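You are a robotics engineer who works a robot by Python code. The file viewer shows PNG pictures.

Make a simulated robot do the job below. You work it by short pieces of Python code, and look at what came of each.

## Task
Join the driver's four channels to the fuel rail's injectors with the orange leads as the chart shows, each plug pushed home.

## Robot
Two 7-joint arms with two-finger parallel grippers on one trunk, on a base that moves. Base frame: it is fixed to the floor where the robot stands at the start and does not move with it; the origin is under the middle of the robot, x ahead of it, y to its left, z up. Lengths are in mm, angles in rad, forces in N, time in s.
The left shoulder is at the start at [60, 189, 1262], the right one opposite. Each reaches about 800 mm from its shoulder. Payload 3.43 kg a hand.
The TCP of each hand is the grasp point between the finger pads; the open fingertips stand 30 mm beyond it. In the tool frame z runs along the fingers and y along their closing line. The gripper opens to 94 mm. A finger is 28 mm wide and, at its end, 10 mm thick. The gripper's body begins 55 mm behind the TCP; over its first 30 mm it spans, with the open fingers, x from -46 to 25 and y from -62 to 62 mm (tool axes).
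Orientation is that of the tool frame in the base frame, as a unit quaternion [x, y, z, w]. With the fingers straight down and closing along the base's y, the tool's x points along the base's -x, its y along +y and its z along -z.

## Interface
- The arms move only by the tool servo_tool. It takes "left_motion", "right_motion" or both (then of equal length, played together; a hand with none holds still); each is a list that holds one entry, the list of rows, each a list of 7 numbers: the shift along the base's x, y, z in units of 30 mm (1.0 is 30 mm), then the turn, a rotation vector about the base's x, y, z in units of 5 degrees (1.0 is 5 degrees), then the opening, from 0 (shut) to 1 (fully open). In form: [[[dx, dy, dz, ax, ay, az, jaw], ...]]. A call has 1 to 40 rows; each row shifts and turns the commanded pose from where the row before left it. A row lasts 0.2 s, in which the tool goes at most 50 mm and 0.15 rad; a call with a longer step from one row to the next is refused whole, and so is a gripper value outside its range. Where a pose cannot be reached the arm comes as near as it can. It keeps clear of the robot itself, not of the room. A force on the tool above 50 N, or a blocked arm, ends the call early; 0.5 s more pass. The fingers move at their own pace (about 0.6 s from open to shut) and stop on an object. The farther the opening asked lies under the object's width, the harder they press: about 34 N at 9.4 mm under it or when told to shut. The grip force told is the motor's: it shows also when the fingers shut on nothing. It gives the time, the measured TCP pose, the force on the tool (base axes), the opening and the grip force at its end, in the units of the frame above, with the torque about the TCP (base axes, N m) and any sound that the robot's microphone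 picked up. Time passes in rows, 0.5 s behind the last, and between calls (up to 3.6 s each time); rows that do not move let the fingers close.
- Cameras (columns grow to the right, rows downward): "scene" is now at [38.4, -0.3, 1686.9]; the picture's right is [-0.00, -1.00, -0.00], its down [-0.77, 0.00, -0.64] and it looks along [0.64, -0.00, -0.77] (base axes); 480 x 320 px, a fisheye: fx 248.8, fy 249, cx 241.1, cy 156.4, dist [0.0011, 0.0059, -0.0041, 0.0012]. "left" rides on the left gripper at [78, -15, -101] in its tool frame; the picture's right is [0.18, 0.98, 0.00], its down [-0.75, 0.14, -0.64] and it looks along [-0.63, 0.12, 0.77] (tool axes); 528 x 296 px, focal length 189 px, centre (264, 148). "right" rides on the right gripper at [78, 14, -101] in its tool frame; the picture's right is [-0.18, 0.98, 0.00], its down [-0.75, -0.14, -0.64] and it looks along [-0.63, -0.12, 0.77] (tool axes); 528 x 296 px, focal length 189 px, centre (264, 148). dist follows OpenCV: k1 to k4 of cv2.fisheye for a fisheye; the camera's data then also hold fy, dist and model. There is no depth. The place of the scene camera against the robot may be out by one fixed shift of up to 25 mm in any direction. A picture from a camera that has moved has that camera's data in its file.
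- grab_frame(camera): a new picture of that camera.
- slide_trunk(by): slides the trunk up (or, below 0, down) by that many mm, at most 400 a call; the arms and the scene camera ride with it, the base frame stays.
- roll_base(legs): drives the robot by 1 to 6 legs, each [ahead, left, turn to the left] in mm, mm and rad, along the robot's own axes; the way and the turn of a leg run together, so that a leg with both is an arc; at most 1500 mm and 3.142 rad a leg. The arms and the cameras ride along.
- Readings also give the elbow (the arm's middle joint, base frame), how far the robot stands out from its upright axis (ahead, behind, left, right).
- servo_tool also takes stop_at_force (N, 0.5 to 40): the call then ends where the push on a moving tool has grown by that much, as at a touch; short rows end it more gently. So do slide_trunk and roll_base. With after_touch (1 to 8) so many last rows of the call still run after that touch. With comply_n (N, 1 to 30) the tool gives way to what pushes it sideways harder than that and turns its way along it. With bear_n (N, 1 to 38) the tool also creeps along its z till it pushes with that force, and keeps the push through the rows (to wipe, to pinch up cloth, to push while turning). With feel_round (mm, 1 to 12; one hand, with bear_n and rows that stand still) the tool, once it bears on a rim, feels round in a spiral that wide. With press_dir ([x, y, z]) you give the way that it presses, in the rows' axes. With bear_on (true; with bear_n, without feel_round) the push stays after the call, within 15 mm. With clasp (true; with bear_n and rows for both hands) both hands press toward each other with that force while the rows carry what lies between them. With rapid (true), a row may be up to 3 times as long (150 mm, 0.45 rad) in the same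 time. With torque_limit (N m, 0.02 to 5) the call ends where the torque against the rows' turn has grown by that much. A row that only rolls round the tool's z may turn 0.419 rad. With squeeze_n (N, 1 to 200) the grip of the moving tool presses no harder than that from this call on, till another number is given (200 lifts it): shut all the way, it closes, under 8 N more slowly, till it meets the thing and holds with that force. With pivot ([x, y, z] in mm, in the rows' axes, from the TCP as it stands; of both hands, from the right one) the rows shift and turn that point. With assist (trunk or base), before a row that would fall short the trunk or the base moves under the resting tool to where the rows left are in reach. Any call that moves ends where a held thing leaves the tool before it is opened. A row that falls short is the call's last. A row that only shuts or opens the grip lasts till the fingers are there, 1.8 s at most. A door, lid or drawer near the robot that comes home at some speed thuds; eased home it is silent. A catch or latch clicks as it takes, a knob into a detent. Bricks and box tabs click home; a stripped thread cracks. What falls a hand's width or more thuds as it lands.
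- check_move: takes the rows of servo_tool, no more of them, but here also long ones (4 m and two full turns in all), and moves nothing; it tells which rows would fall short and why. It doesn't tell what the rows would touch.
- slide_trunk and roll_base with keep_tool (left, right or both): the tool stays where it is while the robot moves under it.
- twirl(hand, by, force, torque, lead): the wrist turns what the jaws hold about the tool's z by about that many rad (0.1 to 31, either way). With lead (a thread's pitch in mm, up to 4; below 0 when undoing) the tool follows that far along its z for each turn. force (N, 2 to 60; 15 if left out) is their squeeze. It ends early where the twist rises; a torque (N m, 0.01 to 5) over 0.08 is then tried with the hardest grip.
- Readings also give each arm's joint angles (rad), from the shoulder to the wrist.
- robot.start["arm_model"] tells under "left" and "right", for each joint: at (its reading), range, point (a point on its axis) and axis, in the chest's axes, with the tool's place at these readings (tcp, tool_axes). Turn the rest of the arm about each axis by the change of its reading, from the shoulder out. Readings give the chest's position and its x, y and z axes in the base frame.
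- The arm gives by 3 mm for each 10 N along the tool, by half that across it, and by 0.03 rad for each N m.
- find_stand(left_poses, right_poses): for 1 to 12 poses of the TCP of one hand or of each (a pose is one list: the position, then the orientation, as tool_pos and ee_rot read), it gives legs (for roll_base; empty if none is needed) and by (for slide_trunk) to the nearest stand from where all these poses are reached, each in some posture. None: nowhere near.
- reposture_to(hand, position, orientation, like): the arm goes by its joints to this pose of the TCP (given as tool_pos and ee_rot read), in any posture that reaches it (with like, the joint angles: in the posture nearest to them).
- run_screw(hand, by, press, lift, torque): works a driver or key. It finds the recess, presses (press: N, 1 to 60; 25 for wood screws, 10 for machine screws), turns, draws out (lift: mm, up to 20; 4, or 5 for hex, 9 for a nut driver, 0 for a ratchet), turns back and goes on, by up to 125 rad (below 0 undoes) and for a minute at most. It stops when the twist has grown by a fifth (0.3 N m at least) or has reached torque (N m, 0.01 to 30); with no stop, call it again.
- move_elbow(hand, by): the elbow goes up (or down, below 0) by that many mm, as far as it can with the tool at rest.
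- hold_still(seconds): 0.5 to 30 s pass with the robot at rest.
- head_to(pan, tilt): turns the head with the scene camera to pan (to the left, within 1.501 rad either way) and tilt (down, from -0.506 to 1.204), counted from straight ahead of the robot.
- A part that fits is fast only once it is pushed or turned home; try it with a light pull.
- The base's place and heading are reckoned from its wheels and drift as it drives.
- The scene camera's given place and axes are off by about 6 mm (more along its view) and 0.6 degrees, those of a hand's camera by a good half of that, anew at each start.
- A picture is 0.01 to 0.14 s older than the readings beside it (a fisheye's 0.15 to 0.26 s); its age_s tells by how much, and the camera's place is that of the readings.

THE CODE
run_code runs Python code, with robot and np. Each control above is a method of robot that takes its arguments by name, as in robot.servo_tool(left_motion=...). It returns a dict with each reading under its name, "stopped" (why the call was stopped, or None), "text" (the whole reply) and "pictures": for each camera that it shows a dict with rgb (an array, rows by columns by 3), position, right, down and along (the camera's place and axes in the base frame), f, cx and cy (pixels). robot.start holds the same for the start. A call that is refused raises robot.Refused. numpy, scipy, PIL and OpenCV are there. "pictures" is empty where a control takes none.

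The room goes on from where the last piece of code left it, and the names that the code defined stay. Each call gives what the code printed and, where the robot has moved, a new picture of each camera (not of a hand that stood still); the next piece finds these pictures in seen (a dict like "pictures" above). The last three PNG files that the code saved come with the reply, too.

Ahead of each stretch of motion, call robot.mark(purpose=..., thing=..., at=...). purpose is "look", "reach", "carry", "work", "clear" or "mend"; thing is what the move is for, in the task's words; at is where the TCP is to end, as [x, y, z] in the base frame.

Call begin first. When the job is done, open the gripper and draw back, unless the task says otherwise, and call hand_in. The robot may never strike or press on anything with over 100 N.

Request:
begin()

```text
The code runs in /workdir/runs/start0.
t: 0.0
left_tool_pos: [397.6, 114.4, 1206.0]
left_ee_rot: [0.001, 1.0, 0.0, -0.001]
left_contact_force: [0.0, 0.3, -0.3]
left_wrist_torque: [0.0, -0.04, -0.02]
left_grip_width: 94.2
left_finger_force: 0.0
left_joint angles: [-0.218, 0.262, 0.002, 2.009, 0.0, 0.869, 0.218]
left_elbow: [172.3, 163.7, 1558.4]
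right_tool_pos: [309.2, -163.7, 1125.4]
right_ee_rot: [0.0, 1.0, 0.0, -0.002]
right_contact_force: [0.5, -0.5, -0.9]
right_wrist_torque: [-0.01, 0.04, 0.01]
right_grip_width: 93.6
right_finger_force: 0.1
right_joint angles: [-0.101, -0.066, 0.499, 2.199, 0.0, 0.51, 0.101]
right_elbow: [145.9, -181.8, 1551.3]
trunk travel left (down, up): [-834.0, 156.0]
robot x, y, heading: [-3.1, 1.2, 0.002]
stands out: [446.0, 230.0, 267.0, 261.0]
chest position: [1.3, 0.1, 1262.9]
chest axes: [[1.0, 0.0, -0.001], [0.0, 1.0, 0.0001], [0.001, -0.0001, 1.0]]
head pan, tilt: [0.0, 0.874]
at 0 s; pictures: scene, right, left
```

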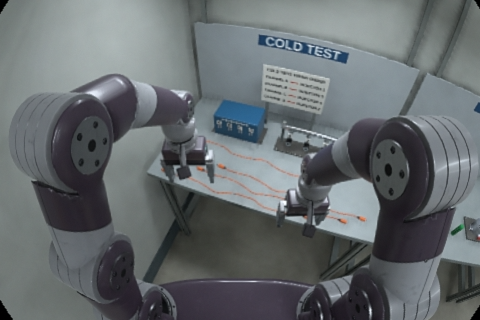

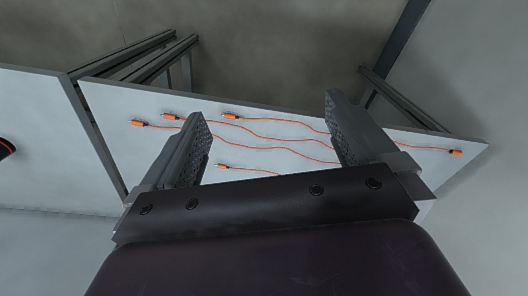

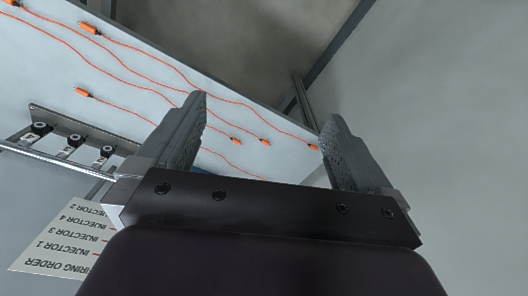

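```python
from PIL import Image
import cv2, json
print(robot.start.keys())
for k,p in robot.start['pictures'].items():
    print(k,{a:(b if a!='rgb' else b.shape) for a,b in p.items()})
print(robot.start['arm_model'])
def save(p,name,box=None,s=3):
    im=Image.fromarray(np.asarray(p['rgb']).astype(np.uint8))
    if box: im=im.crop(box)
    im=im.resize((int(im.width*s),int(im.height*s)),Image.BICUBIC); im.save(name)
P=robot.start['pictures']
save(P['scene'],'a.png',(140,20,400,250),5)
save(P['left'],'b.png',None,3)
save(P['right'],'c.png',None,3)
```

```text
dict_keys(['stopped', 'text', 't', 'left_tool_pos', 'left_ee_rot', 'left_contact_force', 'left_wrist_torque', 'left_grip_width', 'left_finger_force', 'left_joint angles', 'left_elbow', 'right_tool_pos', 'right_ee_rot', 'right_contact_force', 'right_wrist_torque', 'right_grip_width', 'right_finger_force', 'right_joint angles', 'right_elbow', 'trunk travel left (down, up)', 'robot x, y, heading', 'stands out', 'chest position', 'chest axes', 'head pan, tilt', 'pictures', 'arm_model'])
scene {'position': array([ 3.8400e+01, -3.0000e-01,  1.6869e+03]), 'right': array([-4.e-04, -1.e+00, -1.e-04]), 'down': array([-7.673e-01,  4.000e-04, -6.413e-01]), 'along': array([ 6.413e-01, -1.000e-04, -7.673e-01]), 'f': 248.8, 'cx': 241.1, 'cy': 156.4, 'fy': 249.0, 'dist': array([ 0.0011,  0.0059, -0.0041,  0.0012]), 'model': 'fisheye', 'age_s': 0.227, 'rgb': (320, 480, 3)}
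right {'position': array([ 231.6, -149.5, 1226.5]), 'right': array([ 0.1841,  0.9829, -0.001 ]), 'down': array([ 0.7545, -0.1407,  0.641 ]), 'along': array([ 0.6299, -0.1188, -0.7675]), 'f': 189.4, 'cx': 264.0, 'cy': 148.0, 'age_s': 0.089, 'rgb': (296, 528, 3)}
left {'position': array([ 320.5,   99.4, 1306.2]), 'right': array([-0.1851,  0.9827,  0.002 ]), 'down': array([0.755 , 0.1409, 0.6404]), 'along': array([ 0.629 ,  0.12  , -0.7681]), 'f': 189.4, 'cx': 264.0, 'cy': 148.0, 'age_s': 0.088, 'rgb': (296, 528, 3)}
{'left': {'at': [-0.21747, 0.26128, 0.00192, 2.00887, 0.0, 0.86952, 0.21747], 'range': [[-2.25147, 2.25147], [-0.31416, 2.70526], [-0.45379, 1.65806], [0.03491, 2.56563], [-2.86234, 2.86234], [-2.00713, 0.95993], [-3.00197, 3.00197]], 'point': [[58.9, 189.0, -99.6], [58.8, 189.0, 0.4], [98.6, 180.2, 153.9], [171.5, 164.1, 298.2], [258.0, 144.9, 268.9], [395.3, 114.6, 150.4], [395.3, 114.6, 80.4]], 'axis': [[-0.001, 0.0001, 1.0], [0.2158, 0.9764, 0.0001], [0.2158, 0.9764, 0.0001], [0.2158, 0.9764, 0.0001], [-0.7467, 0.1649, 0.6444], [0.2158, 0.9764, 0.0001], [-0.0009, 0.0001, 1.0]], 'slides': [False, False, False, False, False, False, False], 'tcp': [395.5, 114.6, -54.6], 'tool_axes': [[-1.0, 0.0001, -0.0009], [0.0001, 1.0, -0.0001], [0.0009, -0.0001, -1.0]]}, 'right': {'at': [-0.10105, -0.06597, 0.49969, 2.19911, -0.00035, 0.50876, 0.1014], 'range': [[-2.25147, 2.25147], [-0.31416, 2.70526], [-0.45379, 1.65806], [0.03491, 2.56563], [-2.86234, 2.86234], [-2.00713, 0.95993], [-3.00197, 3.00197]], 'point': [[58.9, -188.7, -99.5], [58.8, -188.7, 0.5], [48.2, -189.7, 158.9], [145.7, -179.8, 288.5], [217.9, -172.5, 229.8], [307.2, -163.5, 69.3], [307.2, -163.5, -0.7]], 'axis': [[0.001, -0.0001, -1.0], [-0.1009, 0.9949, -0.0002], [-0.1009, 0.9949, -0.0002], [-0.1009,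 0.9949, -0.0002], [0.4855, 0.049, -0.8729], [-0.1012, 0.9949, -0.0004], [0.0009, -0.0003, -1.0]], 'slides': [False, False, False, False, False, False, False], 'tcp': [307.3, -163.5, -135.7], 'tool_axes': [[-1.0, 0.0, -0.0009], [0.0, 1.0, -0.0003], [0.0009, -0.0003, -1.0]]}}
at 0 s; pictures: a.png, b.png, c.png
```

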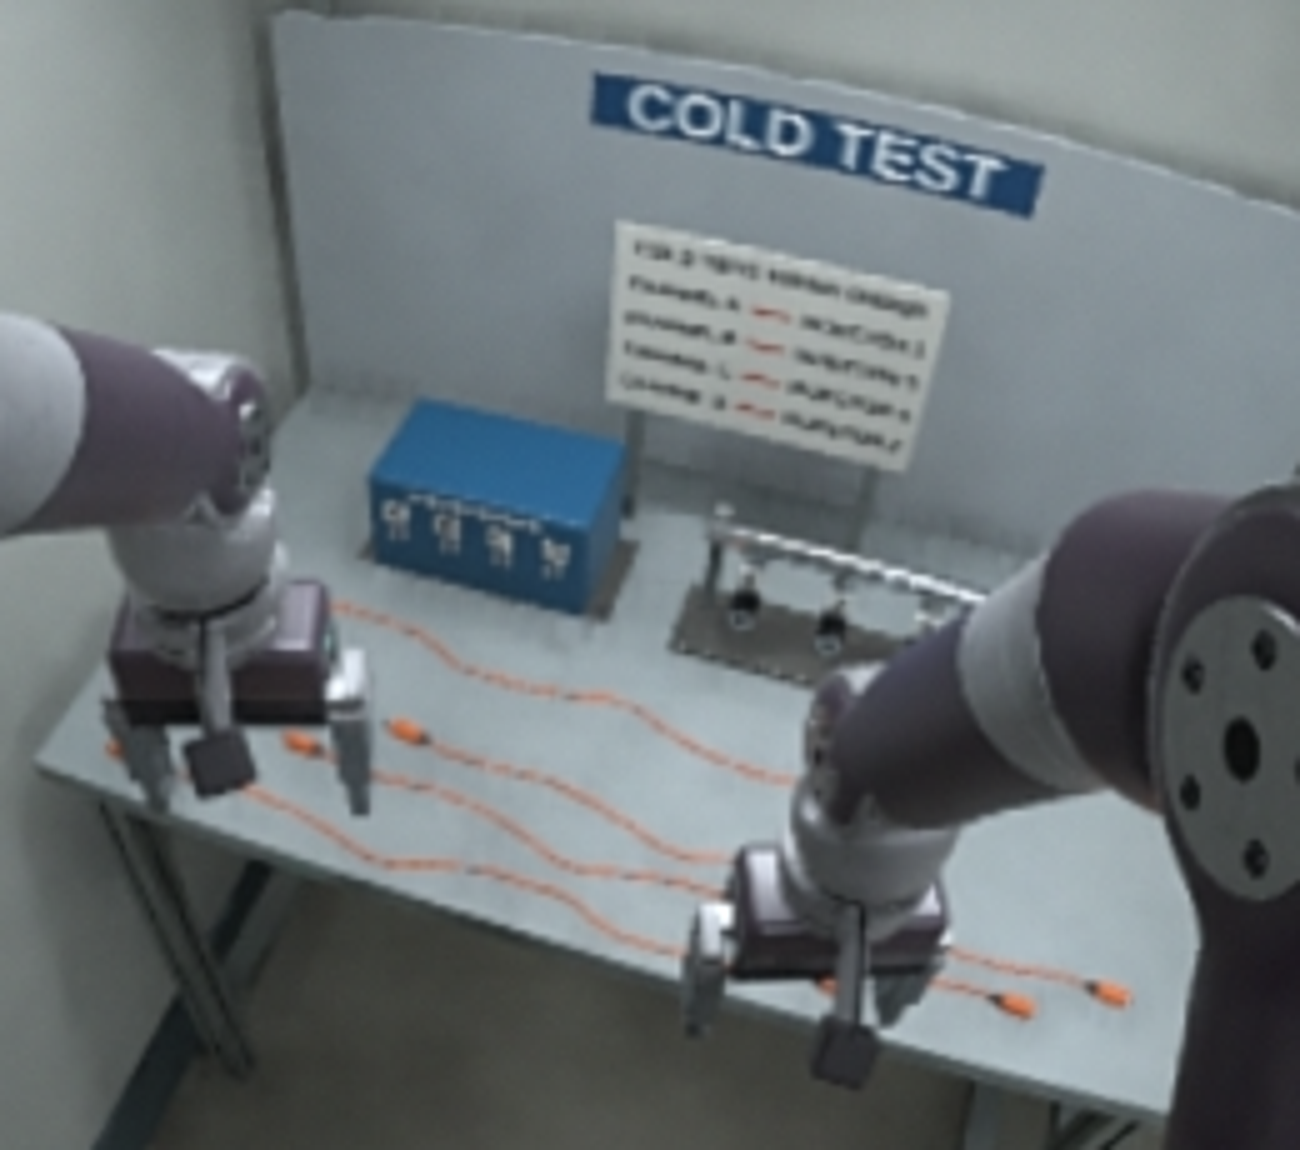

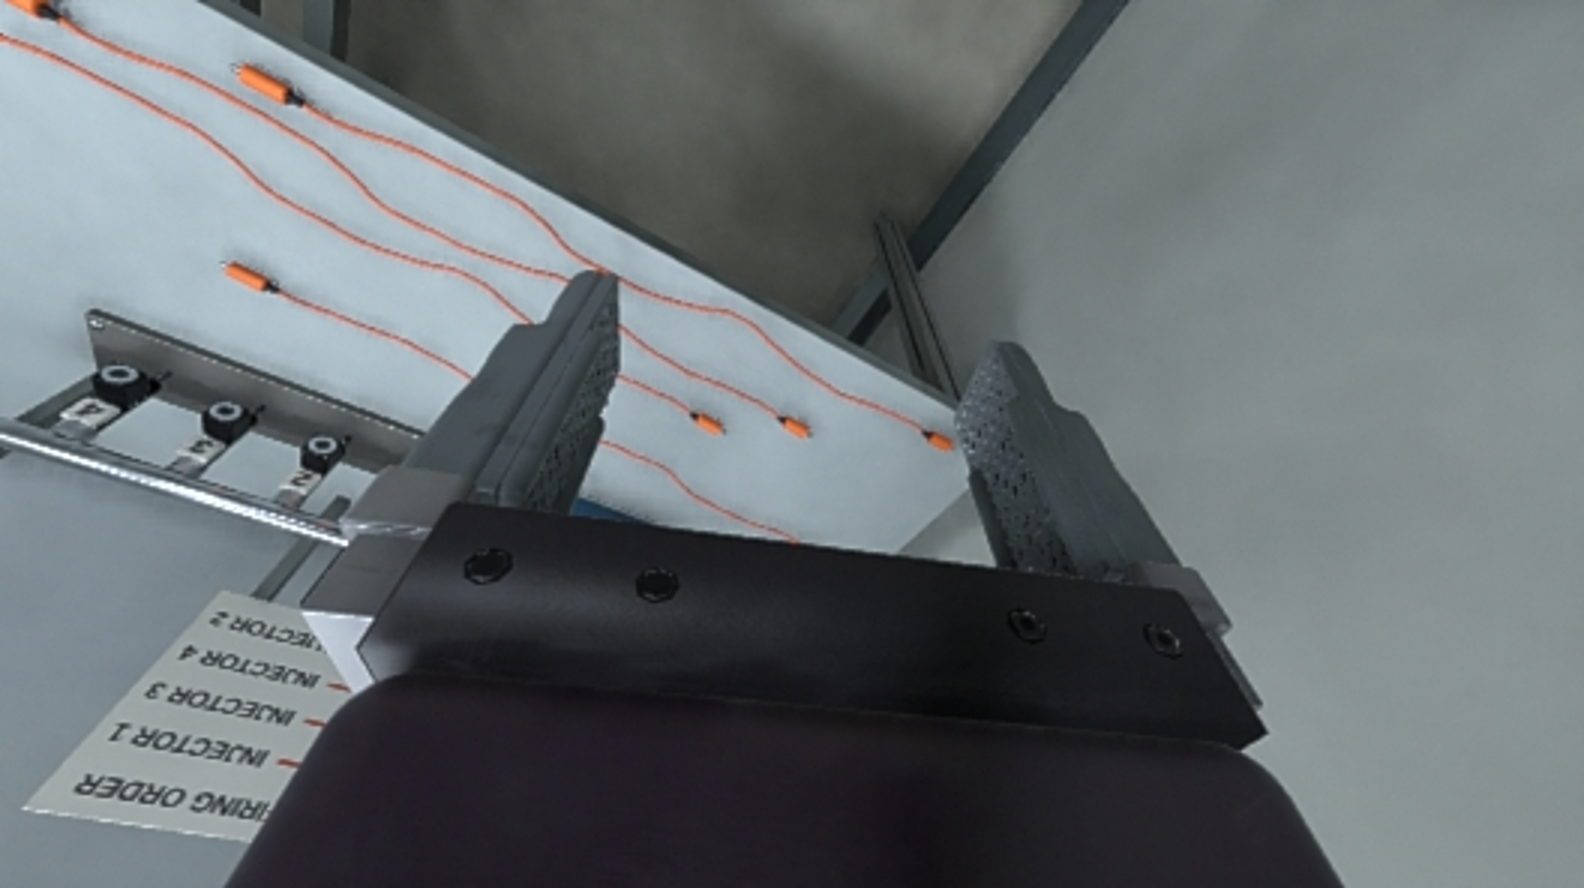

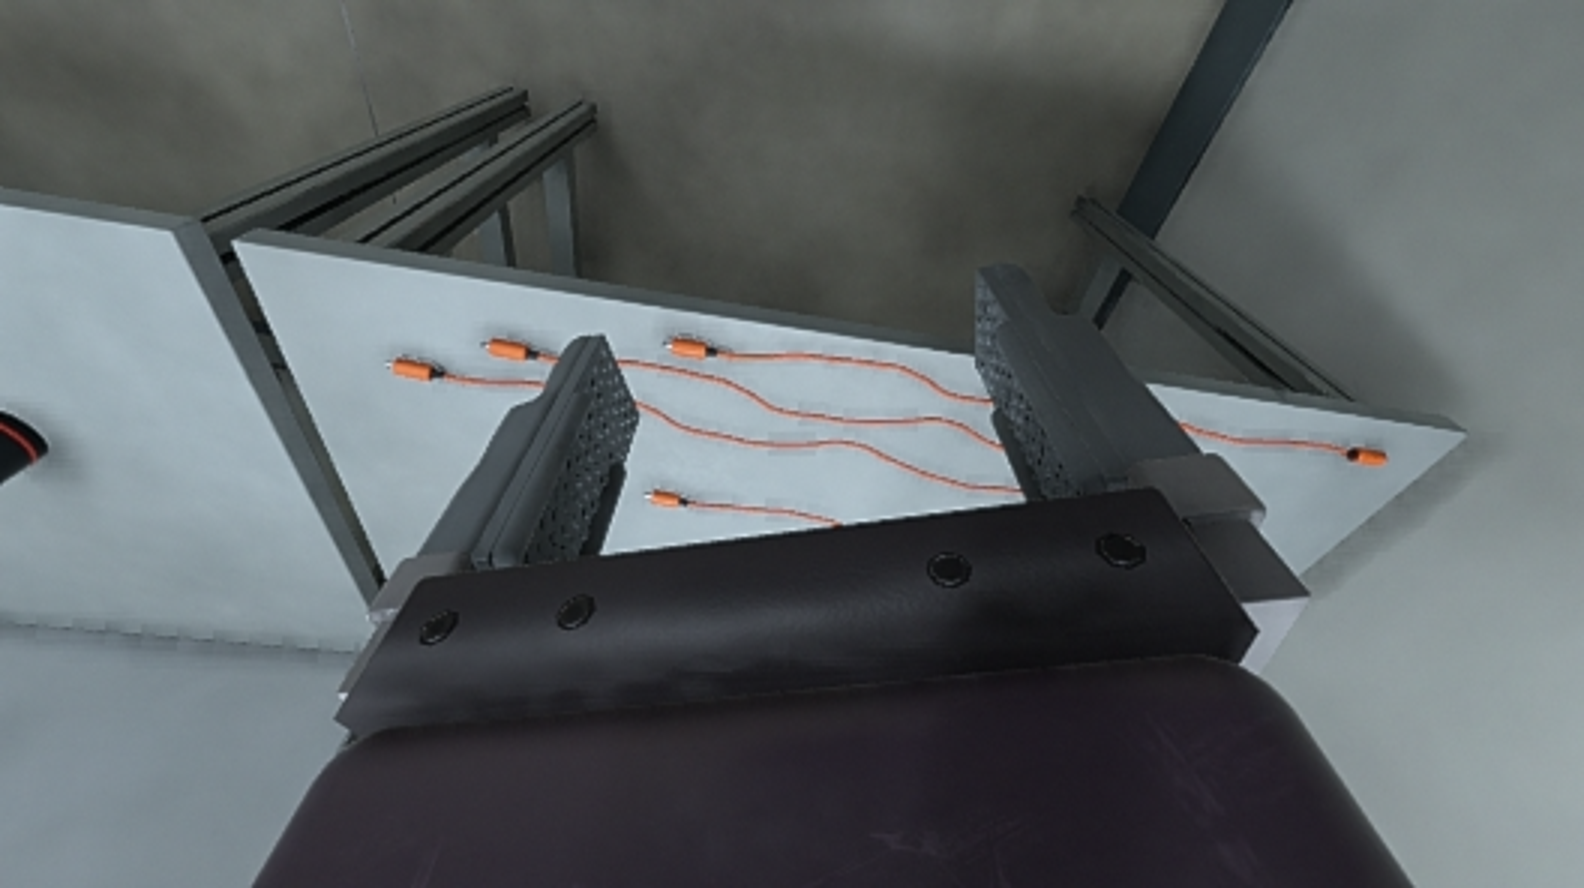

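```python
from scipy.spatial.transform import Rotation as Rot
np.set_printoptions(precision=3,suppress=True,linewidth=160)
def ray(p,u,v):
    if p.get('model')=='fisheye':
        K=np.array([[p['f'],0,p['cx']],[0,p['fy'],p['cy']],[0,0,1]])
        x,y=cv2.fisheye.undistortPoints(np.array([[[u,v]]],float),K,np.array(p['dist'],float))[0,0]
    else:
        x,y=(u-p['cx'])/p['f'],(v-p['cy'])/p['f']
    d=np.array(p['along'])+x*np.array(p['right'])+y*np.array(p['down'])
    return np.array(p['position'],float),d/np.linalg.norm(d)
def proj(p,X):
    X=np.atleast_2d(np.array(X,float))-p['position']
    c=np.stack([X@p['right'],X@p['down'],X@p['along']],1)
    if p.get('model')=='fisheye':
        r=np.hypot(c[:,0],c[:,1]); th=np.arctan2(r,c[:,2]); k=p['dist']
        td=th*(1+k[0]*th**2+k[1]*th**4+k[2]*th**6+k[3]*th**8); s=td/np.maximum(r,1e-9)
        return np.stack([p['cx']+p['f']*c[:,0]*s,p['cy']+p['fy']*c[:,1]*s],1)
    return np.stack([p['cx']+p['f']*c[:,0]/c[:,2],p['cy']+p['f']*c[:,1]/c[:,2]],1)
def tri(obs):
    A=np.zeros((3,3));b=np.zeros(3);rs=[ray(*o) for o in obs]
    for o,d in rs:
        M=np.eye(3)-np.outer(d,d);A+=M;b+=M@o
    X=np.linalg.solve(A,b)
    return X,[round(float(np.linalg.norm(np.cross(X-o,d))),1) for o,d in rs]
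def onz(p,u,v,z):
    o,d=ray(p,u,v); return o+d*(z-o[2])/d[2]
S,L,R=P['scene'],P['left'],P['right']
def sa(u,v): return (S,140+u/5-.5,20+v/5-.5)
def la(u,v): return (L,u/3-.5,v/3-.5)
def ra(u,v): return (R,u/3-.5,v/3-.5)
print('1R',tri([la(263,83),ra(688,348)]))
print('1L',tri([la(940,440),ra(1372,457)]))
print('4R',tri([la(246,277),ra(664,498)]))
print('2R',tri([sa(1016,1005),ra(508,349)]))
print('3R',tri([sa(1112,994),ra(412,369)]))
print('2L',tri([sa(300,742),la(796,428)]))
print('3L',tri([sa(405,729),la(709,424)]))
print('corner',tri([sa(37,762),ra(1466,432)]))
print('inj2',tri([sa(828,642),la(321,445)]))
```

```text
1R (array([ 459.544, -284.999,  796.386]), [0.6, 0.6])
1L (array([692.938, 339.423, 806.24 ]), [1.4, 1.4])
4R (array([ 634.1  , -367.129,  791.858]), [1.0, 1.0])
2R (array([ 385.287, -364.723,  907.476]), [4.2, 4.2])
3R (array([ 402.566, -463.271,  875.473]), [4.0, 4.0])
2L (array([579.009, 150.593, 972.369]), [1.7, 1.7])
3L (array([654.514,  83.006, 889.115]), [2.8, 2.8])
corner (array([701.232, 445.078, 781.455]), [1.1, 1.1])
inj2 (array([ 753.423, -283.66 ,  884.53 ]), [3.4, 3.4])
at 0 s; pictures: none, as the robot has not moved
```

```python
for z in (760,800,850,900):
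  print(z)
  for n,os_ in dict(R1=[la(263,83),ra(688,348),sa(828,986)],L1=[la(940,440),ra(1372,457),sa(112,748)],R4=[la(246,277),ra(664,498)],R2=[sa(1016,1005),ra(508,349)],R3=[sa(1112,994),ra(412,369)],L2=[sa(300,742),la(796,428)],L3=[sa(405,729),la(709,424)],c=[sa(37,762),ra(1466,432)]).items():
    print(' ',n,[onz(*o,z)[:2].round() for o in os_])
def topview(p,z,x0,x1,y0,y1,s):
    xs=np.arange(x1,x0,-s);ys=np.arange(y1,y0,-s)
    X,Y=np.meshgrid(xs,ys,indexing='ij')
    uv=proj(p,np.stack([X.ravel(),Y.ravel(),np.full(X.size,z)],1)).astype(np.float32)
    return cv2.remap(np.asarray(p['rgb']).astype(np.uint8),uv[:,0].reshape(X.shape),uv[:,1].reshape(X.shape),cv2.INTER_CUBIC)
Image.fromarray(topview(S,797,200,1300,-900,600,1)).save('a.png')
```

```text
760
  R1 [array([ 469., -312.]), array([ 480., -297.]), array([ 484., -268.])]
  L1 [array([726., 362.]), array([746., 393.]), array([734., 381.])]
  R4 [array([ 652., -395.]), array([ 665., -384.])]
  R2 [array([ 456., -434.]), array([ 450., -463.])]
  R3 [array([ 459., -530.]), array([ 453., -565.])]
  L2 [array([742., 196.]), array([740., 183.])]
  L3 [array([758.,  97.]), array([753.,  78.])]
  c [array([716., 456.]), array([725., 474.])]
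800
  R1 [array([ 458., -282.]), array([ 458., -284.]), array([ 465., -256.])]
  L1 [array([696., 343.]), array([702., 347.]), array([704., 365.])]
  R4 [array([ 628., -359.]), array([ 628., -364.])]
  R2 [array([ 438., -415.]), array([ 431., -436.])]
  R3 [array([ 441., -507.]), array([ 434., -529.])]
  L2 [array([712., 188.]), array([709., 176.])]
  L3 [array([727.,  93.]), array([722.,  79.])]
  c [array([686., 436.]), array([683., 421.])]
850
  R1 [array([ 444., -244.]), array([ 432., -268.]), array([ 441., -242.])]
  L1 [array([659., 319.]), array([647., 289.]), array([666., 344.])]
  R4 [array([ 598., -313.]), array([ 581., -339.])]
  R2 [array([ 416., -392.]), array([ 408., -403.])]
  R3 [array([ 419., -478.]), array([ 410., -485.])]
  L2 [array([674., 177.]), array([671., 169.])]
  L3 [array([688.,  88.]), array([682.,  81.])]
  c [array([650., 411.]), array([630., 354.])]
900
  R1 [array([ 431., -206.]), array([ 405., -253.]), array([ 417., -228.])]
  L1 [array([622., 295.]), array([591., 230.]), array([629., 324.])]
  R4 [array([ 567., -268.]), array([ 535., -314.])]
  R2 [array([ 393., -369.]), array([ 384., -369.])]
  R3 [array([ 396., -450.]), array([ 386., -440.])]
  L2 [array([636., 166.]), array([632., 161.])]
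  L3 [array([650.,  82.]), array([642.,  83.])]
  c [array([613., 387.]), array([577., 287.])]
at 0 s; pictures: a.png
```

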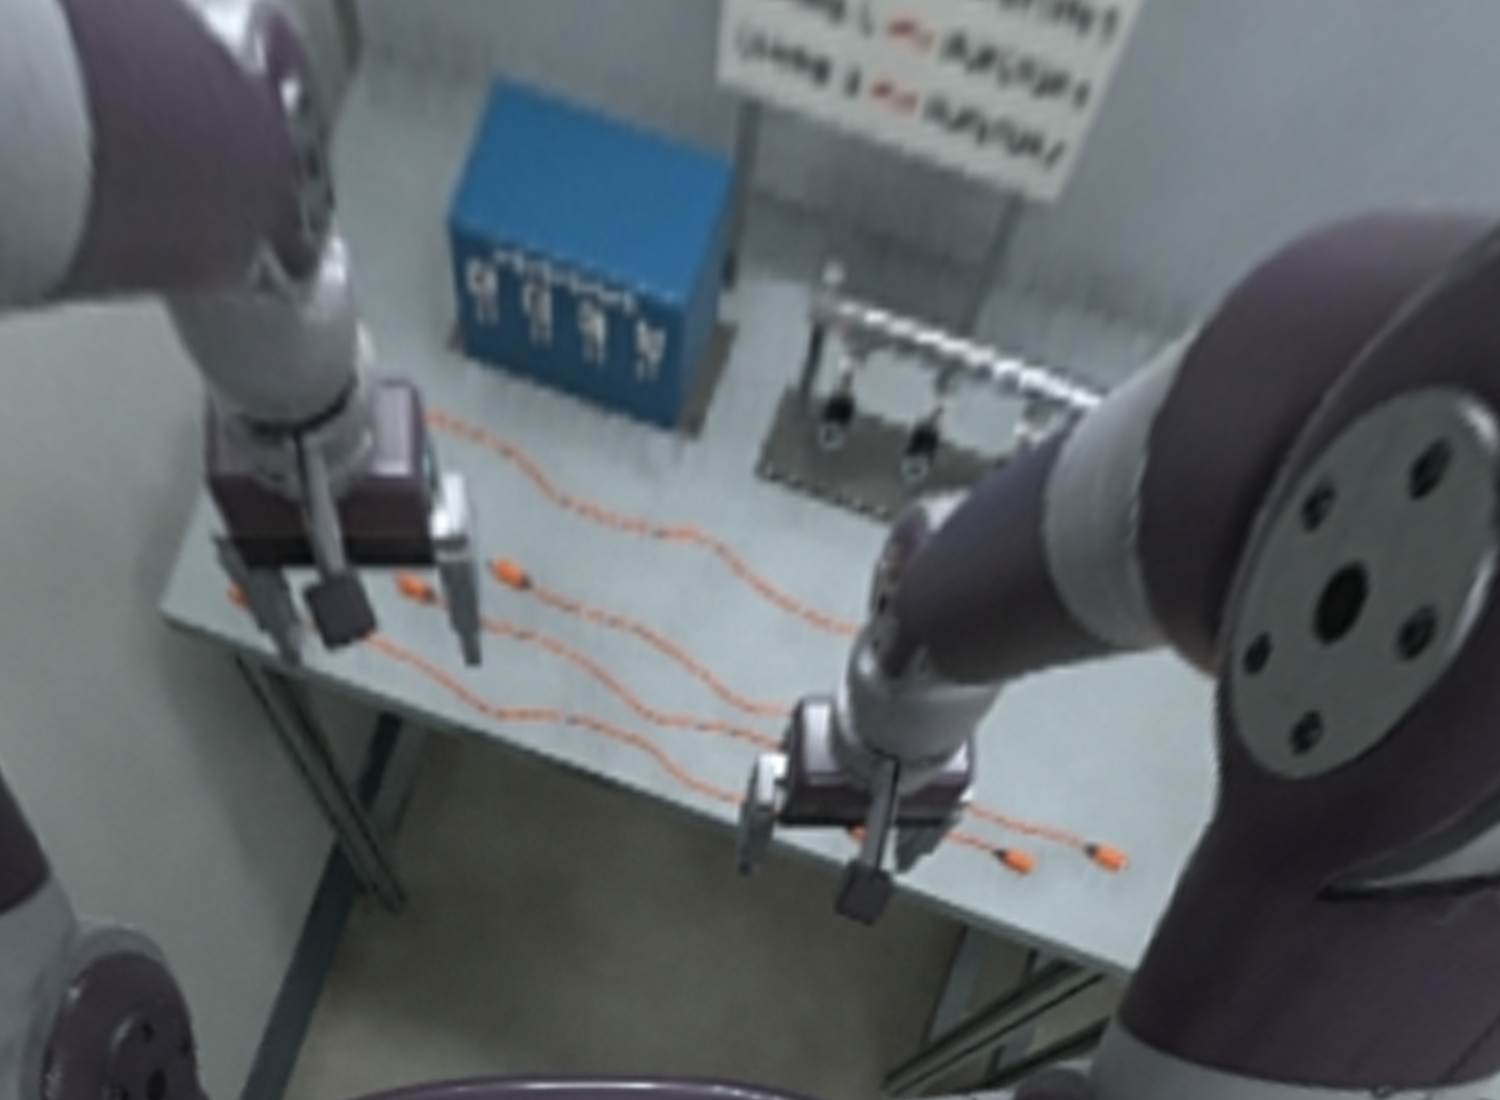

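```python
def look(p,X,halfw,n=700,up=(0,0,1),asp=1.0):
    # virtual camera pointing at X; halfw mm at X's distance
    o=np.array(p['position'],float);X=np.array(X,float);a=X-o;D=np.linalg.norm(a);a/=D
    r=np.cross(a,up);r/=np.linalg.norm(r);d=np.cross(a,r)
    W=int(n*asp);f=n/2*D/halfw
    xs,ys=np.meshgrid((np.arange(W)-W/2)/f,(np.arange(n)-n/2)/f)
    Q=o+100*(a+xs.reshape(-1,1)*r+ys.reshape(-1,1)*d)
    uv=proj(p,Q).astype(np.float32)
    im=cv2.remap(np.asarray(p['rgb']).astype(np.uint8),uv[:,0].reshape(n,W),uv[:,1].reshape(n,W),cv2.INTER_CUBIC)
    return dict(rgb=im,position=o,right=r,down=d,along=a,f=f,cx=W/2,cy=n/2)
def avg(cam,n=6):
    ps=[robot.grab_frame(camera=cam)['pictures'][cam] for _ in range(n)]
    p=dict(ps[-1]);p['rgb']=np.mean([np.asarray(q['rgb'],float) for q in ps],0).round().astype(np.uint8);return p
S=avg('scene');L=avg('left');R=avg('right')
S0,L0,R0=S,L,R
save(look(L,onz(*la(225,412),880),90,600,asp=2),'a.png',s=1)
save(look(R,onz(*ra(688,348),797),40,500,asp=2),'b.png',s=1)
save(look(S,[900,-150,900],300,800,asp=1.5),'c.png',s=1)
print(robot.grab_frame(camera='left')['text'])
```

```text
taken
at 0 s; pictures: a.png, b.png, c.png
```

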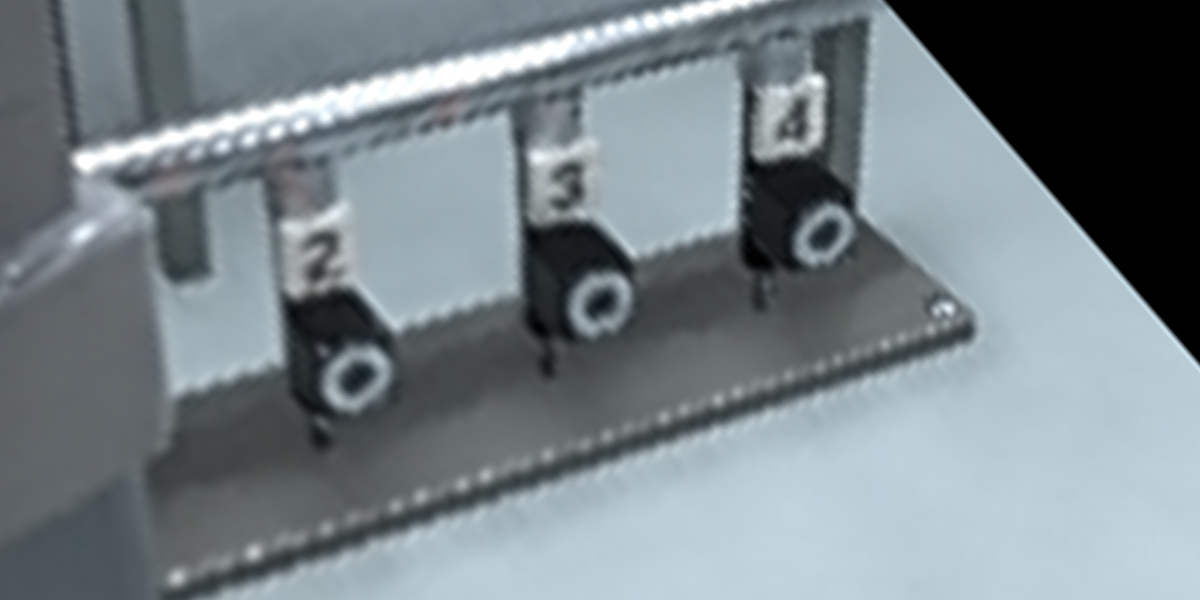

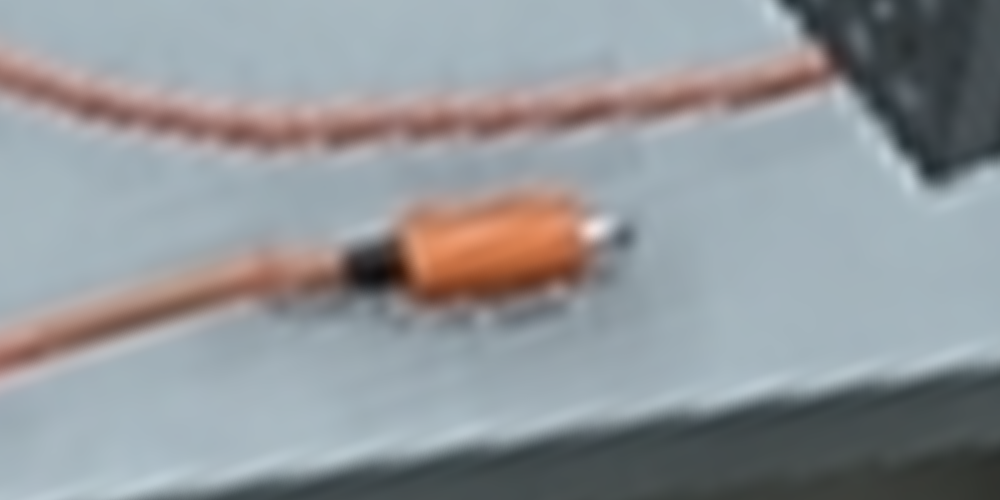

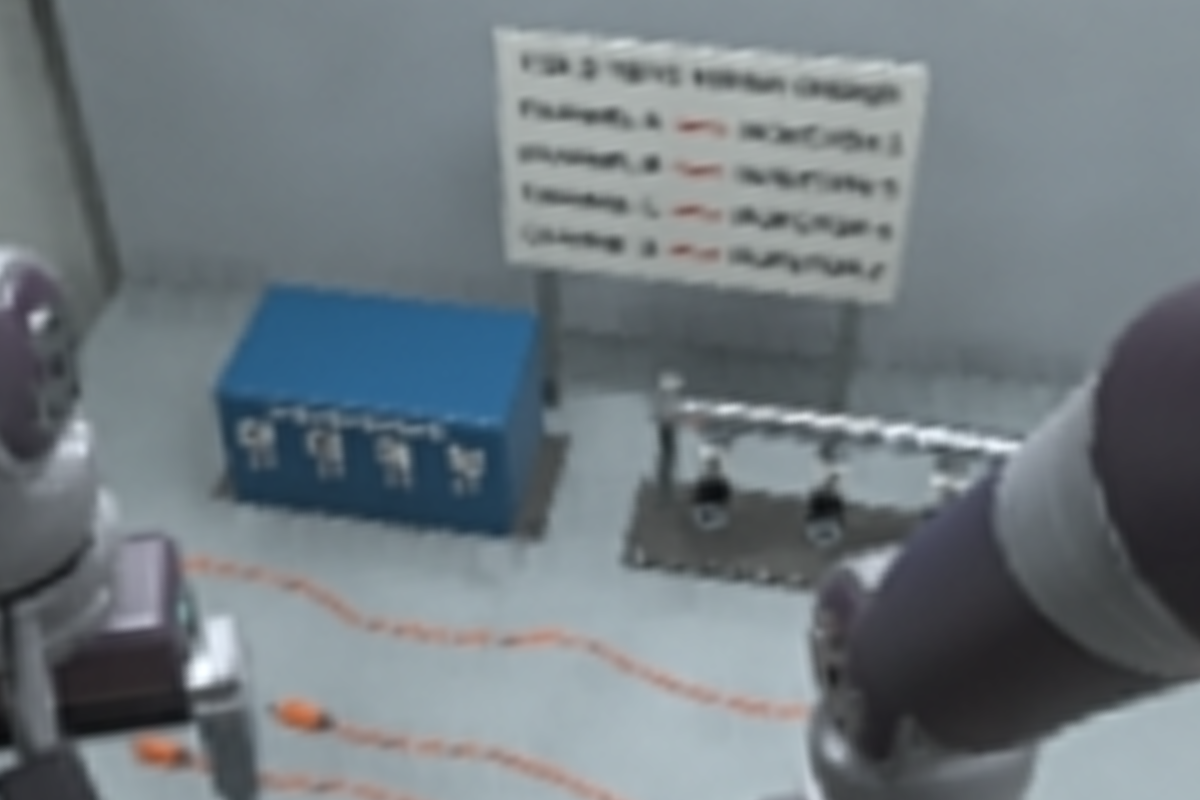

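```python
def pose(r,h): return np.array(r[h+'_tool_pos'],float),Rot.from_quat(r[h+'_ee_rot']).as_matrix()
def planeview(p,O,ex,ey,xr,yr,s):
    xs=np.arange(xr[0],xr[1],s);ys=np.arange(yr[0],yr[1],s)
    X,Y=np.meshgrid(xs,ys)
    Q=np.array(O)+X.reshape(-1,1)*np.array(ex)+Y.reshape(-1,1)*np.array(ey)
    uv=proj(p,Q).astype(np.float32)
    uv[((Q-p['position'])@p['along'])<=0]=-10
    return cv2.remap(np.asarray(p['rgb']).astype(np.uint8),uv[:,0].reshape(X.shape),uv[:,1].reshape(X.shape),cv2.INTER_CUBIC)
def grid(im,xr,yr,s,step=10,col=(255,255,0)):
    im=im.copy();ov=im.copy()
    for x in np.arange(np.ceil(xr[0]/step)*step,xr[1],step):
        u=int(round((x-xr[0])/s));cv2.line(ov,(u,0),(u,im.shape[0]),col,1)
    for y in np.arange(np.ceil(yr[0]/step)*step,yr[1],step):
        v=int(round((y-yr[0])/s));cv2.line(ov,(0,v),(im.shape[1],v),col,1)
    im=cv2.addWeighted(im,.75,ov,.25,0)
    for x in np.arange(np.ceil(xr[0]/step)*step,xr[1],step): cv2.putText(im,'%d'%x,(int((x-xr[0])/s)+1,12),0,.38,col,1)
    for y in np.arange(np.ceil(yr[0]/step)*step,yr[1],step): cv2.putText(im,'%d'%y,(1,int((y-yr[0])/s)-1),0,.38,col,1)
    return im
st=robot.start
t,Rm=pose(st,'right');a=grid((planeview(R,t+47*Rm[:,1],Rm[:,0],Rm[:,2],(-40,40),(-60,50),.15)*1.5).clip(0,255).astype(np.uint8),(-40,40),(-60,50),.15)
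t,Rm=pose(st,'left');b=grid((planeview(L,t+47*Rm[:,1],Rm[:,0],Rm[:,2],(-40,40),(-60,50),.15)*1.5).clip(0,255).astype(np.uint8),(-40,40),(-60,50),.15)
t,Rm=pose(st,'right');c=grid((planeview(R,t-47*Rm[:,1],Rm[:,0],Rm[:,2],(-40,40),(-60,50),.15)*1.5).clip(0,255).astype(np.uint8),(-40,40),(-60,50),.15)
Image.fromarray(np.hstack([a,b,c])).save('a.png')
e=[onz(*ra(232,238),790),onz(*ra(1466,432),790)];print(e,np.degrees(np.arctan2(*(e[1]-e[0])[:2])))
e=[onz(*sa(37,762),790),onz(*sa(1160,1112),790)];print(e,np.degrees(np.arctan2(*(e[0]-e[1])[:2])))
print('wall foot',onz(*sa(150,1150),0),onz(*sa(290,900),0),onz(*ra(1225,0),0),onz(*ra(1120,215),0))
print('legs',onz(*sa(245,1075),0),onz(*ra(1078,208),0),onz(*ra(590,108),0))
print('driver bottom',onz(*sa(375,560),793),onz(*sa(583,612),793))
print(robot.start['text'])
```

```text
[array([ 306.823, -602.634,  790.   ]), array([693.688, 433.975, 790.   ])] 20.465692338166207
[array([693.656, 440.992, 790.   ]), array([ 334.429, -531.177,  790.   ])] 20.2798119795864
wall foot [582.945 510.994   0.   ] [1007.382  342.276    0.   ] [403.524 562.7     0.   ] [744.114 450.65    0.   ]
legs [708.342 382.537   0.   ] [713.127 362.152   0.   ] [ 355.338 -563.273    0.   ]
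driver bottom [952.558 136.502 793.   ] [878.643 -74.462 793.   ]
t: 0.0
left_tool_pos: [397.6, 114.4, 1206.0]
left_ee_rot: [0.001, 1.0, 0.0, -0.001]
left_contact_force: [0.0, 0.3, -0.3]
left_wrist_torque: [0.0, -0.04, -0.02]
left_grip_width: 94.2
left_finger_force: 0.0
left_joint angles: [-0.218, 0.262, 0.002, 2.009, 0.0, 0.869, 0.218]
left_elbow: [172.3, 163.7, 1558.4]
right_tool_pos: [309.2, -163.7, 1125.4]
right_ee_rot: [0.0, 1.0, 0.0, -0.002]
right_contact_force: [0.5, -0.5, -0.9]
right_wrist_torque: [-0.01, 0.04, 0.01]
right_grip_width: 93.6
right_finger_force: 0.1
right_joint angles: [-0.101, -0.066, 0.499, 2.199, 0.0, 0.51, 0.101]
right_elbow: [145.9, -181.8, 1551.3]
trunk travel left (down, up): [-834.0, 156.0]
robot x, y, heading: [-3.1, 1.2, 0.002]
stands out: [446.0, 230.0, 267.0, 261.0]
chest position: [1.3, 0.1, 1262.9]
chest axes: [[1.0, 0.0, -0.001], [0.0, 1.0, 0.0001], [0.001, -0.0001, 1.0]]
head pan, tilt: [0.0, 0.874]
at 0 s; pictures: a.png
```

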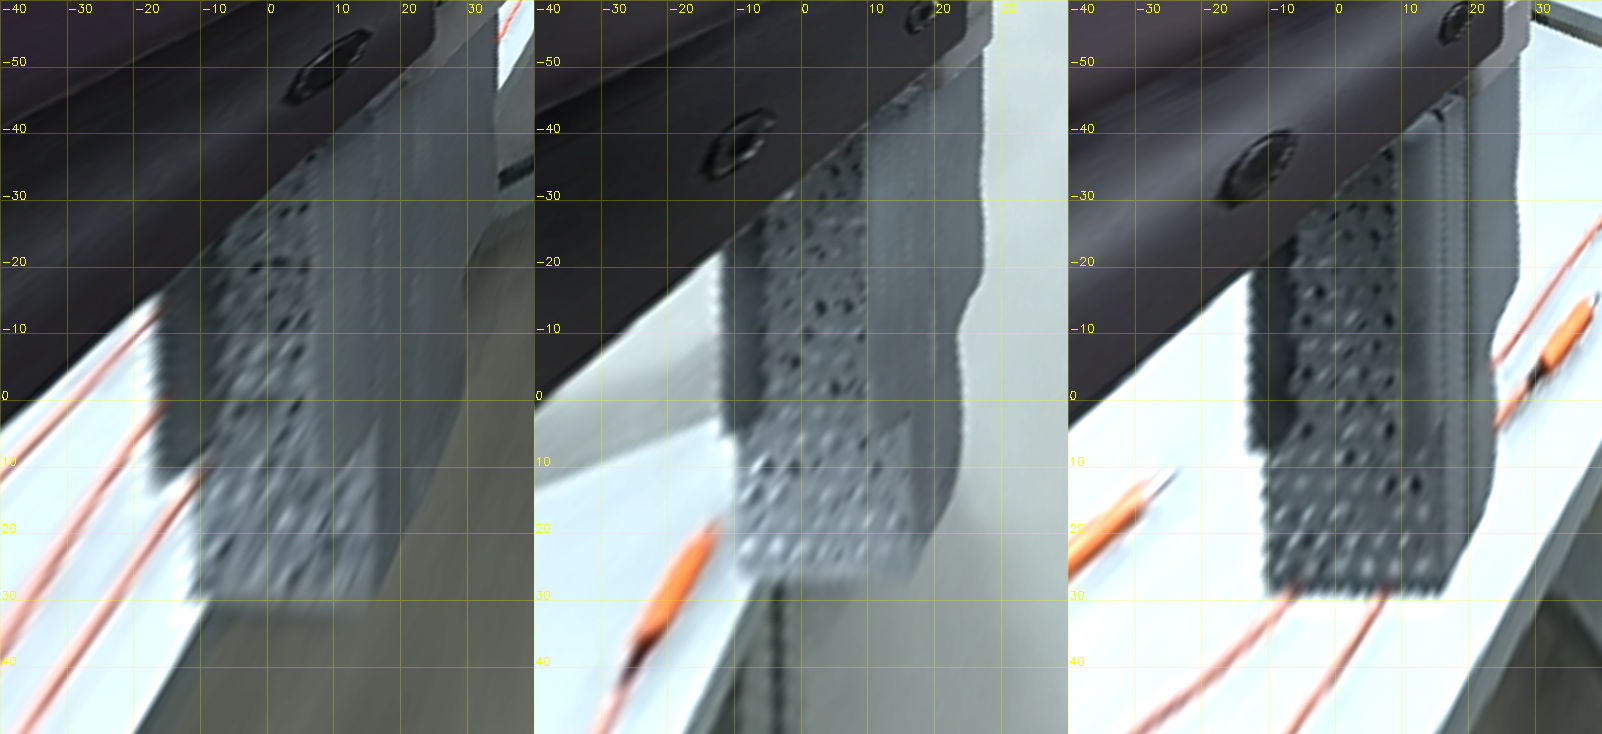

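```python
from scipy.optimize import least_squares
TH=np.radians(-20.4)
U=np.array([np.cos(TH),np.sin(TH),0]);V=np.array([-np.sin(TH),np.cos(TH),0]);Z=np.array([0,0,1.])
B=np.stack([U,V,Z],1)
def tob(X): return np.array(X,float)@B
def fromb(*b): return B@np.array(b if len(b)==3 else b[0],float)
AM=robot.start['arm_model']
def fk(h,q,pts=False):
    m=AM[h];Rc=np.eye(3);tc=np.zeros(3);ps=[]
    for i in range(7):
        p=np.array(m['point'][i]);a=np.array(m['axis'][i]);a=a/np.linalg.norm(a)
        ps.append(Rc@p+tc)
        Ri=Rot.from_rotvec(a*(q[i]-m['at'][i])).as_matrix()
        tc=tc+Rc@(p-Ri@p);Rc=Rc@Ri
    out=(Rc@np.array(m['tcp'])+tc,Rc@np.array(m['tool_axes']).T)
    return out+(np.array(ps),) if pts else out
def ori(yaw,phi):
    # pin (tool -x) heads along yaw (base frame, rad); fingers lean forward by phi (deg)
    f=np.array([np.cos(yaw),np.sin(yaw),0]);ph=np.radians(phi)
    z=f*np.sin(ph)-Z*np.cos(ph);x=-f*np.cos(ph)-Z*np.sin(ph)
    return np.stack([x,np.cross(z,x),z],1)
def ik(h,t,Rm,q0=None):
    m=AM[h];lo,hi=np.array(m['range']).T;q0=np.array(m['at'] if q0 is None else q0)
    def f(q):
        a,b=fk(h,q);return np.r_[a-t,200*Rot.from_matrix(b@Rm.T).as_rotvec(),.3*((q-(lo+hi)/2)/(hi-lo)*2)**3]
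    s=least_squares(f,np.clip(q0,lo+1e-3,hi-1e-3),bounds=(lo,hi),max_nfev=60);return s.x,np.linalg.norm(s.fun[:6]),np.min(np.minimum(s.x-lo,hi-s.x))
for n,X in dict(R1=(458,-283,0),L1=(699,345,0),R2=(431,-436,0),L2=(709,176,0),R3=(434,-529,0),L3=(722,79,0),R4=(628,-361,0),d0=(950,120,0),d1=(876,-92,0)).items(): print(n,tob(X))
for uv in ((321,445),(225,412),(118,375)): print([tob(onz(*la(*uv),z)) for z in (840,860,880)])
print('plate',tob(onz(*la(90,313),795)),tob(onz(*la(415,437),795)))
tg={'left':[((535,555,825),90),((750,540,825),90),((603,400,825),90),((650,315,825),90),((825,410,875),0),((825,250,875),0),((750,250,920),0)],
    'right':[((528,-95,825),-90),((590,-335,825),-90),((714,-110,825),-90),((825,60,875),0),((825,-190,875),0),((750,60,920),0)]}
for u0,v0,zc in ((200,115,1263),(200,115,1160),(230,115,1100)):
    print(u0,v0,zc)
    for h in tg:
        for b,y in tg[h]:
            q,e,mg=ik(h,np.array(b)-[u0,v0,zc],ori(np.radians(y),20));print('  ',h,b,q.round(2),round(e,1),round(mg,2))
```

```text
R1 [ 527.921 -105.605    0.   ]
L1 [534.903 567.014   0.   ]
R2 [ 555.946 -258.42     0.   ]
L2 [603.184 412.099   0.   ]
R3 [ 591.175 -344.542    0.   ]
L3 [649.18  325.714   0.   ]
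R4 [ 714.448 -119.456    0.   ]
d0 [848.589 443.617   0.   ]
d1 [853.128 219.119   0.   ]
[array([856.582, -25.639, 840.   ]), array([831.235, -15.749, 860.   ]), array([805.889,  -5.86 , 880.   ])]
[array([ 857.376, -111.69 ,  840.   ]), array([831.995, -98.109, 860.   ]), array([806.614, -84.528, 880.   ])]
[array([ 857.867, -198.609,  840.   ]), array([ 832.465, -181.299,  860.   ]), array([ 807.063, -163.989,  880.   ])]
plate [ 839.831 -251.321  795.   ] [844.283  44.264 795.   ]
200 115 1263
   left (535, 555, 825) [ 0.58  0.76  1.33  0.81 -1.4   0.29  2.36] 0.0 0.33
   left (750, 540, 825) [ 0.33  1.66  0.03  0.71 -0.53  0.69  1.65] 0.0 0.27
   left (603, 400, 825) [ 0.08  1.26  0.25  1.64  1.48 -0.35  0.01] 0.0 0.7
   left (650, 315, 825) [-0.15  1.35  0.13  1.49  2.12 -0.41 -0.43] 0.0 0.59
   left (825, 410, 875) [ 0.21  1.37  0.19  0.92  0.23  0.32 -0.41] 0.0 0.64
   left (825, 250, 875) [-0.11  1.34  0.22  0.97 -0.14  0.27  0.23] 0.0 0.67
   left (750, 250, 920) [-0.13  1.11  0.11  1.59  1.3  -0.05 -1.18] 0.0 0.57
   right (528, -95, 825) [-0.18  1.1   0.54  1.71  1.17 -0.37  0.61] 0.0 0.85
   right (590, -335, 825) [ 0.52  1.21  0.4   1.37  1.5  -0.3  -0.48] 0.0 0.86
   right (714, -110, 825) [-0.07  1.44  0.12  1.17  2.43 -0.55 -0.86] 0.0 0.43
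   right (825, 60, 875) [-0.26  1.41  0.17  0.88 -0.25  0.36  0.49] 0.0 0.6
   right (825, -190, 875) [ 0.23  1.39  0.18  0.91  0.24  0.34 -0.44] 0.0 0.62
   right (750, 60, 920) [-0.31  1.18  0.02  1.55  2.06 -0.12 -1.77] 0.0 0.47
200 115 1160
   left (535, 555, 825) [ 0.58  0.48  1.06  1.37 -1.44  0.29  2.39] 0.0 0.6
   left (750, 540, 825) [ 0.33  1.29  0.1   1.04 -0.55  0.67  1.67] 0.0 0.29
   left (603, 400, 825) [ 0.08  1.    0.11  1.96  1.69 -0.35 -0.21] 0.0 0.56
   left (650, 315, 825) [-0.15  1.06  0.09  1.75  2.25 -0.45 -0.57] 0.0 0.54
   left (825, 410, 875) [ 0.21  1.08  0.19  1.14  0.19  0.39 -0.37] 0.0 0.57
   left (825, 250, 875) [-0.11  1.05  0.21  1.19 -0.11  0.35  0.2 ] 0.0 0.61
   left (750, 250, 920) [-0.13  0.74  0.28  1.6  -0.25  0.18  0.37] 0.0 0.73
   right (528, -95, 825) [-0.18  0.68  0.65  1.9   1.52 -0.34  0.25] 0.0 0.66
   right (590, -335, 825) [ 0.52  0.92  0.34  1.66  1.72 -0.3  -0.71] 0.0 0.79
   right (714, -110, 825) [-0.07  1.13  0.13  1.42  2.48 -0.59 -0.92] 0.0 0.38
   right (825, 60, 875) [-0.26  1.07  0.28  1.03 -0.21  0.43  0.44] 0.0 0.53
   right (825, -190, 875) [ 0.23  1.09  0.19  1.13  0.2   0.4  -0.4 ] 0.0 0.56
   right (750, 60, 920) [-0.31  0.71  0.41  1.42 -0.39  0.28  0.66] 0.0 0.68
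230 115 1100
   left (535, 555, 825) [ 0.63  0.23  1.05  1.58 -1.34  0.29  2.24] 0.0 0.54
   left (750, 540, 825) [ 0.35  1.04  0.14  1.3  -0.59  0.62  1.7 ] 0.0 0.34
   left (603, 400, 825) [ 0.08  0.28  0.99  1.59 -0.96  0.43  2.4 ] 0.0 0.53
   left (650, 315, 825) [-0.16  0.75  0.27  1.86 -0.85  0.47  2.53] 0.0 0.47
   left (825, 410, 875) [ 0.22  0.86  0.21  1.37  0.21  0.37 -0.41] 0.0 0.59
   left (825, 250, 875) [-0.12  0.83  0.22  1.41 -0.12  0.33  0.22] 0.0 0.63
   left (750, 250, 920) [-0.14  0.55  0.25  1.78 -0.21  0.23  0.33] 0.0 0.7
   right (528, -95, 825) [-0.2   0.39  0.71  2.07  1.7  -0.34  0.08] 0.0 0.49
   right (590, -335, 825) [ 0.57  0.73  0.29  1.88  1.72 -0.3  -0.75] 0.0 0.68
   right (714, -110, 825) [-0.08  0.94  0.08  1.69  2.46 -0.57 -0.89] 0.0 0.4
   right (825, 60, 875) [-0.28  0.87  0.22  1.32 -0.24  0.41  0.48] 0.0 0.55
   right (825, -190, 875) [ 0.24  0.86  0.23  1.34  0.22  0.39 -0.44] 0.0 0.57
   right (750, 60, 920) [-0.33  0.57  0.29  1.67 -0.37  0.31  0.67] 0.0 0.65
at 0 s; pictures: none, as the robot has not moved
```

```python
LOG=[]
def snap(r,tag,cams=('scene','left','right'),n=4):
    e=dict(tag=tag,r=r,**{c:avg(c,n) for c in cams});LOG.append(e);return e
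def brief(r,hs=('left','right')):
    print('t',r['t'],'stopped',r['stopped'],{k:r[k] for k in r if 'sound' in k or 'heard' in k})
    for h in hs:
        t,Rm=pose(r,h);f=-Rm[:,0]
        print(' ',h,'uvz',tob(t).round(1),'yaw %.1f phi %.1f'%(np.degrees(np.arctan2(f[1],f[0])-TH),np.degrees(np.arcsin(f[2]))),'F',tob(r[h+'_contact_force']).round(1),'w',r[h+'_grip_width'],r[h+'_finger_force'],'q',np.round(r[h+'_joint angles'],2))
goal=fromb(200,115,0);d=goal[:2]-np.array([-3.1,1.2]);th=TH-0.002
c,s=np.cos(-th/2),np.sin(-th/2);al=np.array([[c,-s],[s,c]])@d/(np.sin(th/2)/(th/2))
robot.mark(purpose='reach',thing='orange leads',at=fromb(600,229,1026).tolist())
r=robot.roll_base(legs=[[float(al[0]),float(al[1]),float(th)]]);brief(r)
e1=snap(r,'stand_hi')
if not r['stopped']:
    r=robot.slide_trunk(by=-180);brief(r)
    e2=snap(r,'stand_lo')
print(r['text'])
save(e2['scene'],'a.png',None,3);save(e1['left'],'b.png',None,2.5);save(e1['right'],'c.png',None,2.5)
```

```text
t 2.4 stopped None {}
  left uvz [ 603.3  227.8 1204.9] yaw -0.3 phi -0.1 F [-0.3  0.1 -0.5] w 94.2 0.1 q [-0.22  0.26  0.    2.01  0.    0.87  0.22]
  right uvz [ 513.6  -50.4 1124.8] yaw -0.3 phi -0.1 F [0.6 0.7 0. ] w 93.6 0.0 q [-0.1  -0.07  0.5   2.2   0.    0.51  0.1 ]
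t 5.1 stopped None {}
  left uvz [ 601.8  228.  1026.4] yaw -0.3 phi -0.2 F [ 0.3 -0.1  0. ] w 94.2 0.1 q [-0.22  0.26  0.    2.01  0.    0.87  0.22]
  right uvz [513.9 -50.7 946.2] yaw -0.3 phi -0.1 F [ 0.4 -0.9  0. ] w 93.6 0.2 q [-0.1  -0.07  0.51  2.19  0.    0.51  0.1 ]
t: 5.1
left_tool_pos: [643.5, 3.9, 1026.4]
left_ee_rot: [0.18, 0.984, 0.001, -0.002]
left_contact_force: [0.2, -0.2, 0.0]
left_wrist_torque: [0.0, -0.02, 0.04]
left_grip_width: 94.2
left_finger_force: 0.1
left_joint angles: [-0.216, 0.264, 0.0, 2.011, 0.0, 0.869, 0.216]
left_elbow: [447.8, 131.5, 1381.9]
right_tool_pos: [464.0, -226.6, 946.2]
right_ee_rot: [0.18, 0.984, 0.0, -0.001]
right_contact_force: [0.1, -1.0, 0.0]
right_wrist_torque: [-0.02, -0.02, -0.02]
right_grip_width: 93.6
right_finger_force: 0.2
right_joint angles: [-0.098, -0.072, 0.511, 2.19, 0.0, 0.511, 0.098]
right_elbow: [307.2, -183.2, 1370.2]
trunk travel left (down, up): [-654.0, 336.0]
robot x, y, heading: [233.3, 35.1, -0.359]
stands out: [446.0, 253.0, 267.0, 261.0]
chest position: [232.6, 36.6, 1082.3]
chest axes: [[0.9356, -0.353, -0.001], [0.353, 0.9356, 0.0001], [0.0009, -0.0005, 1.0]]
head pan, tilt: [0.0, 0.874]
at 5 s; pictures: scene, right, left, a.png, b.png, c.png
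```

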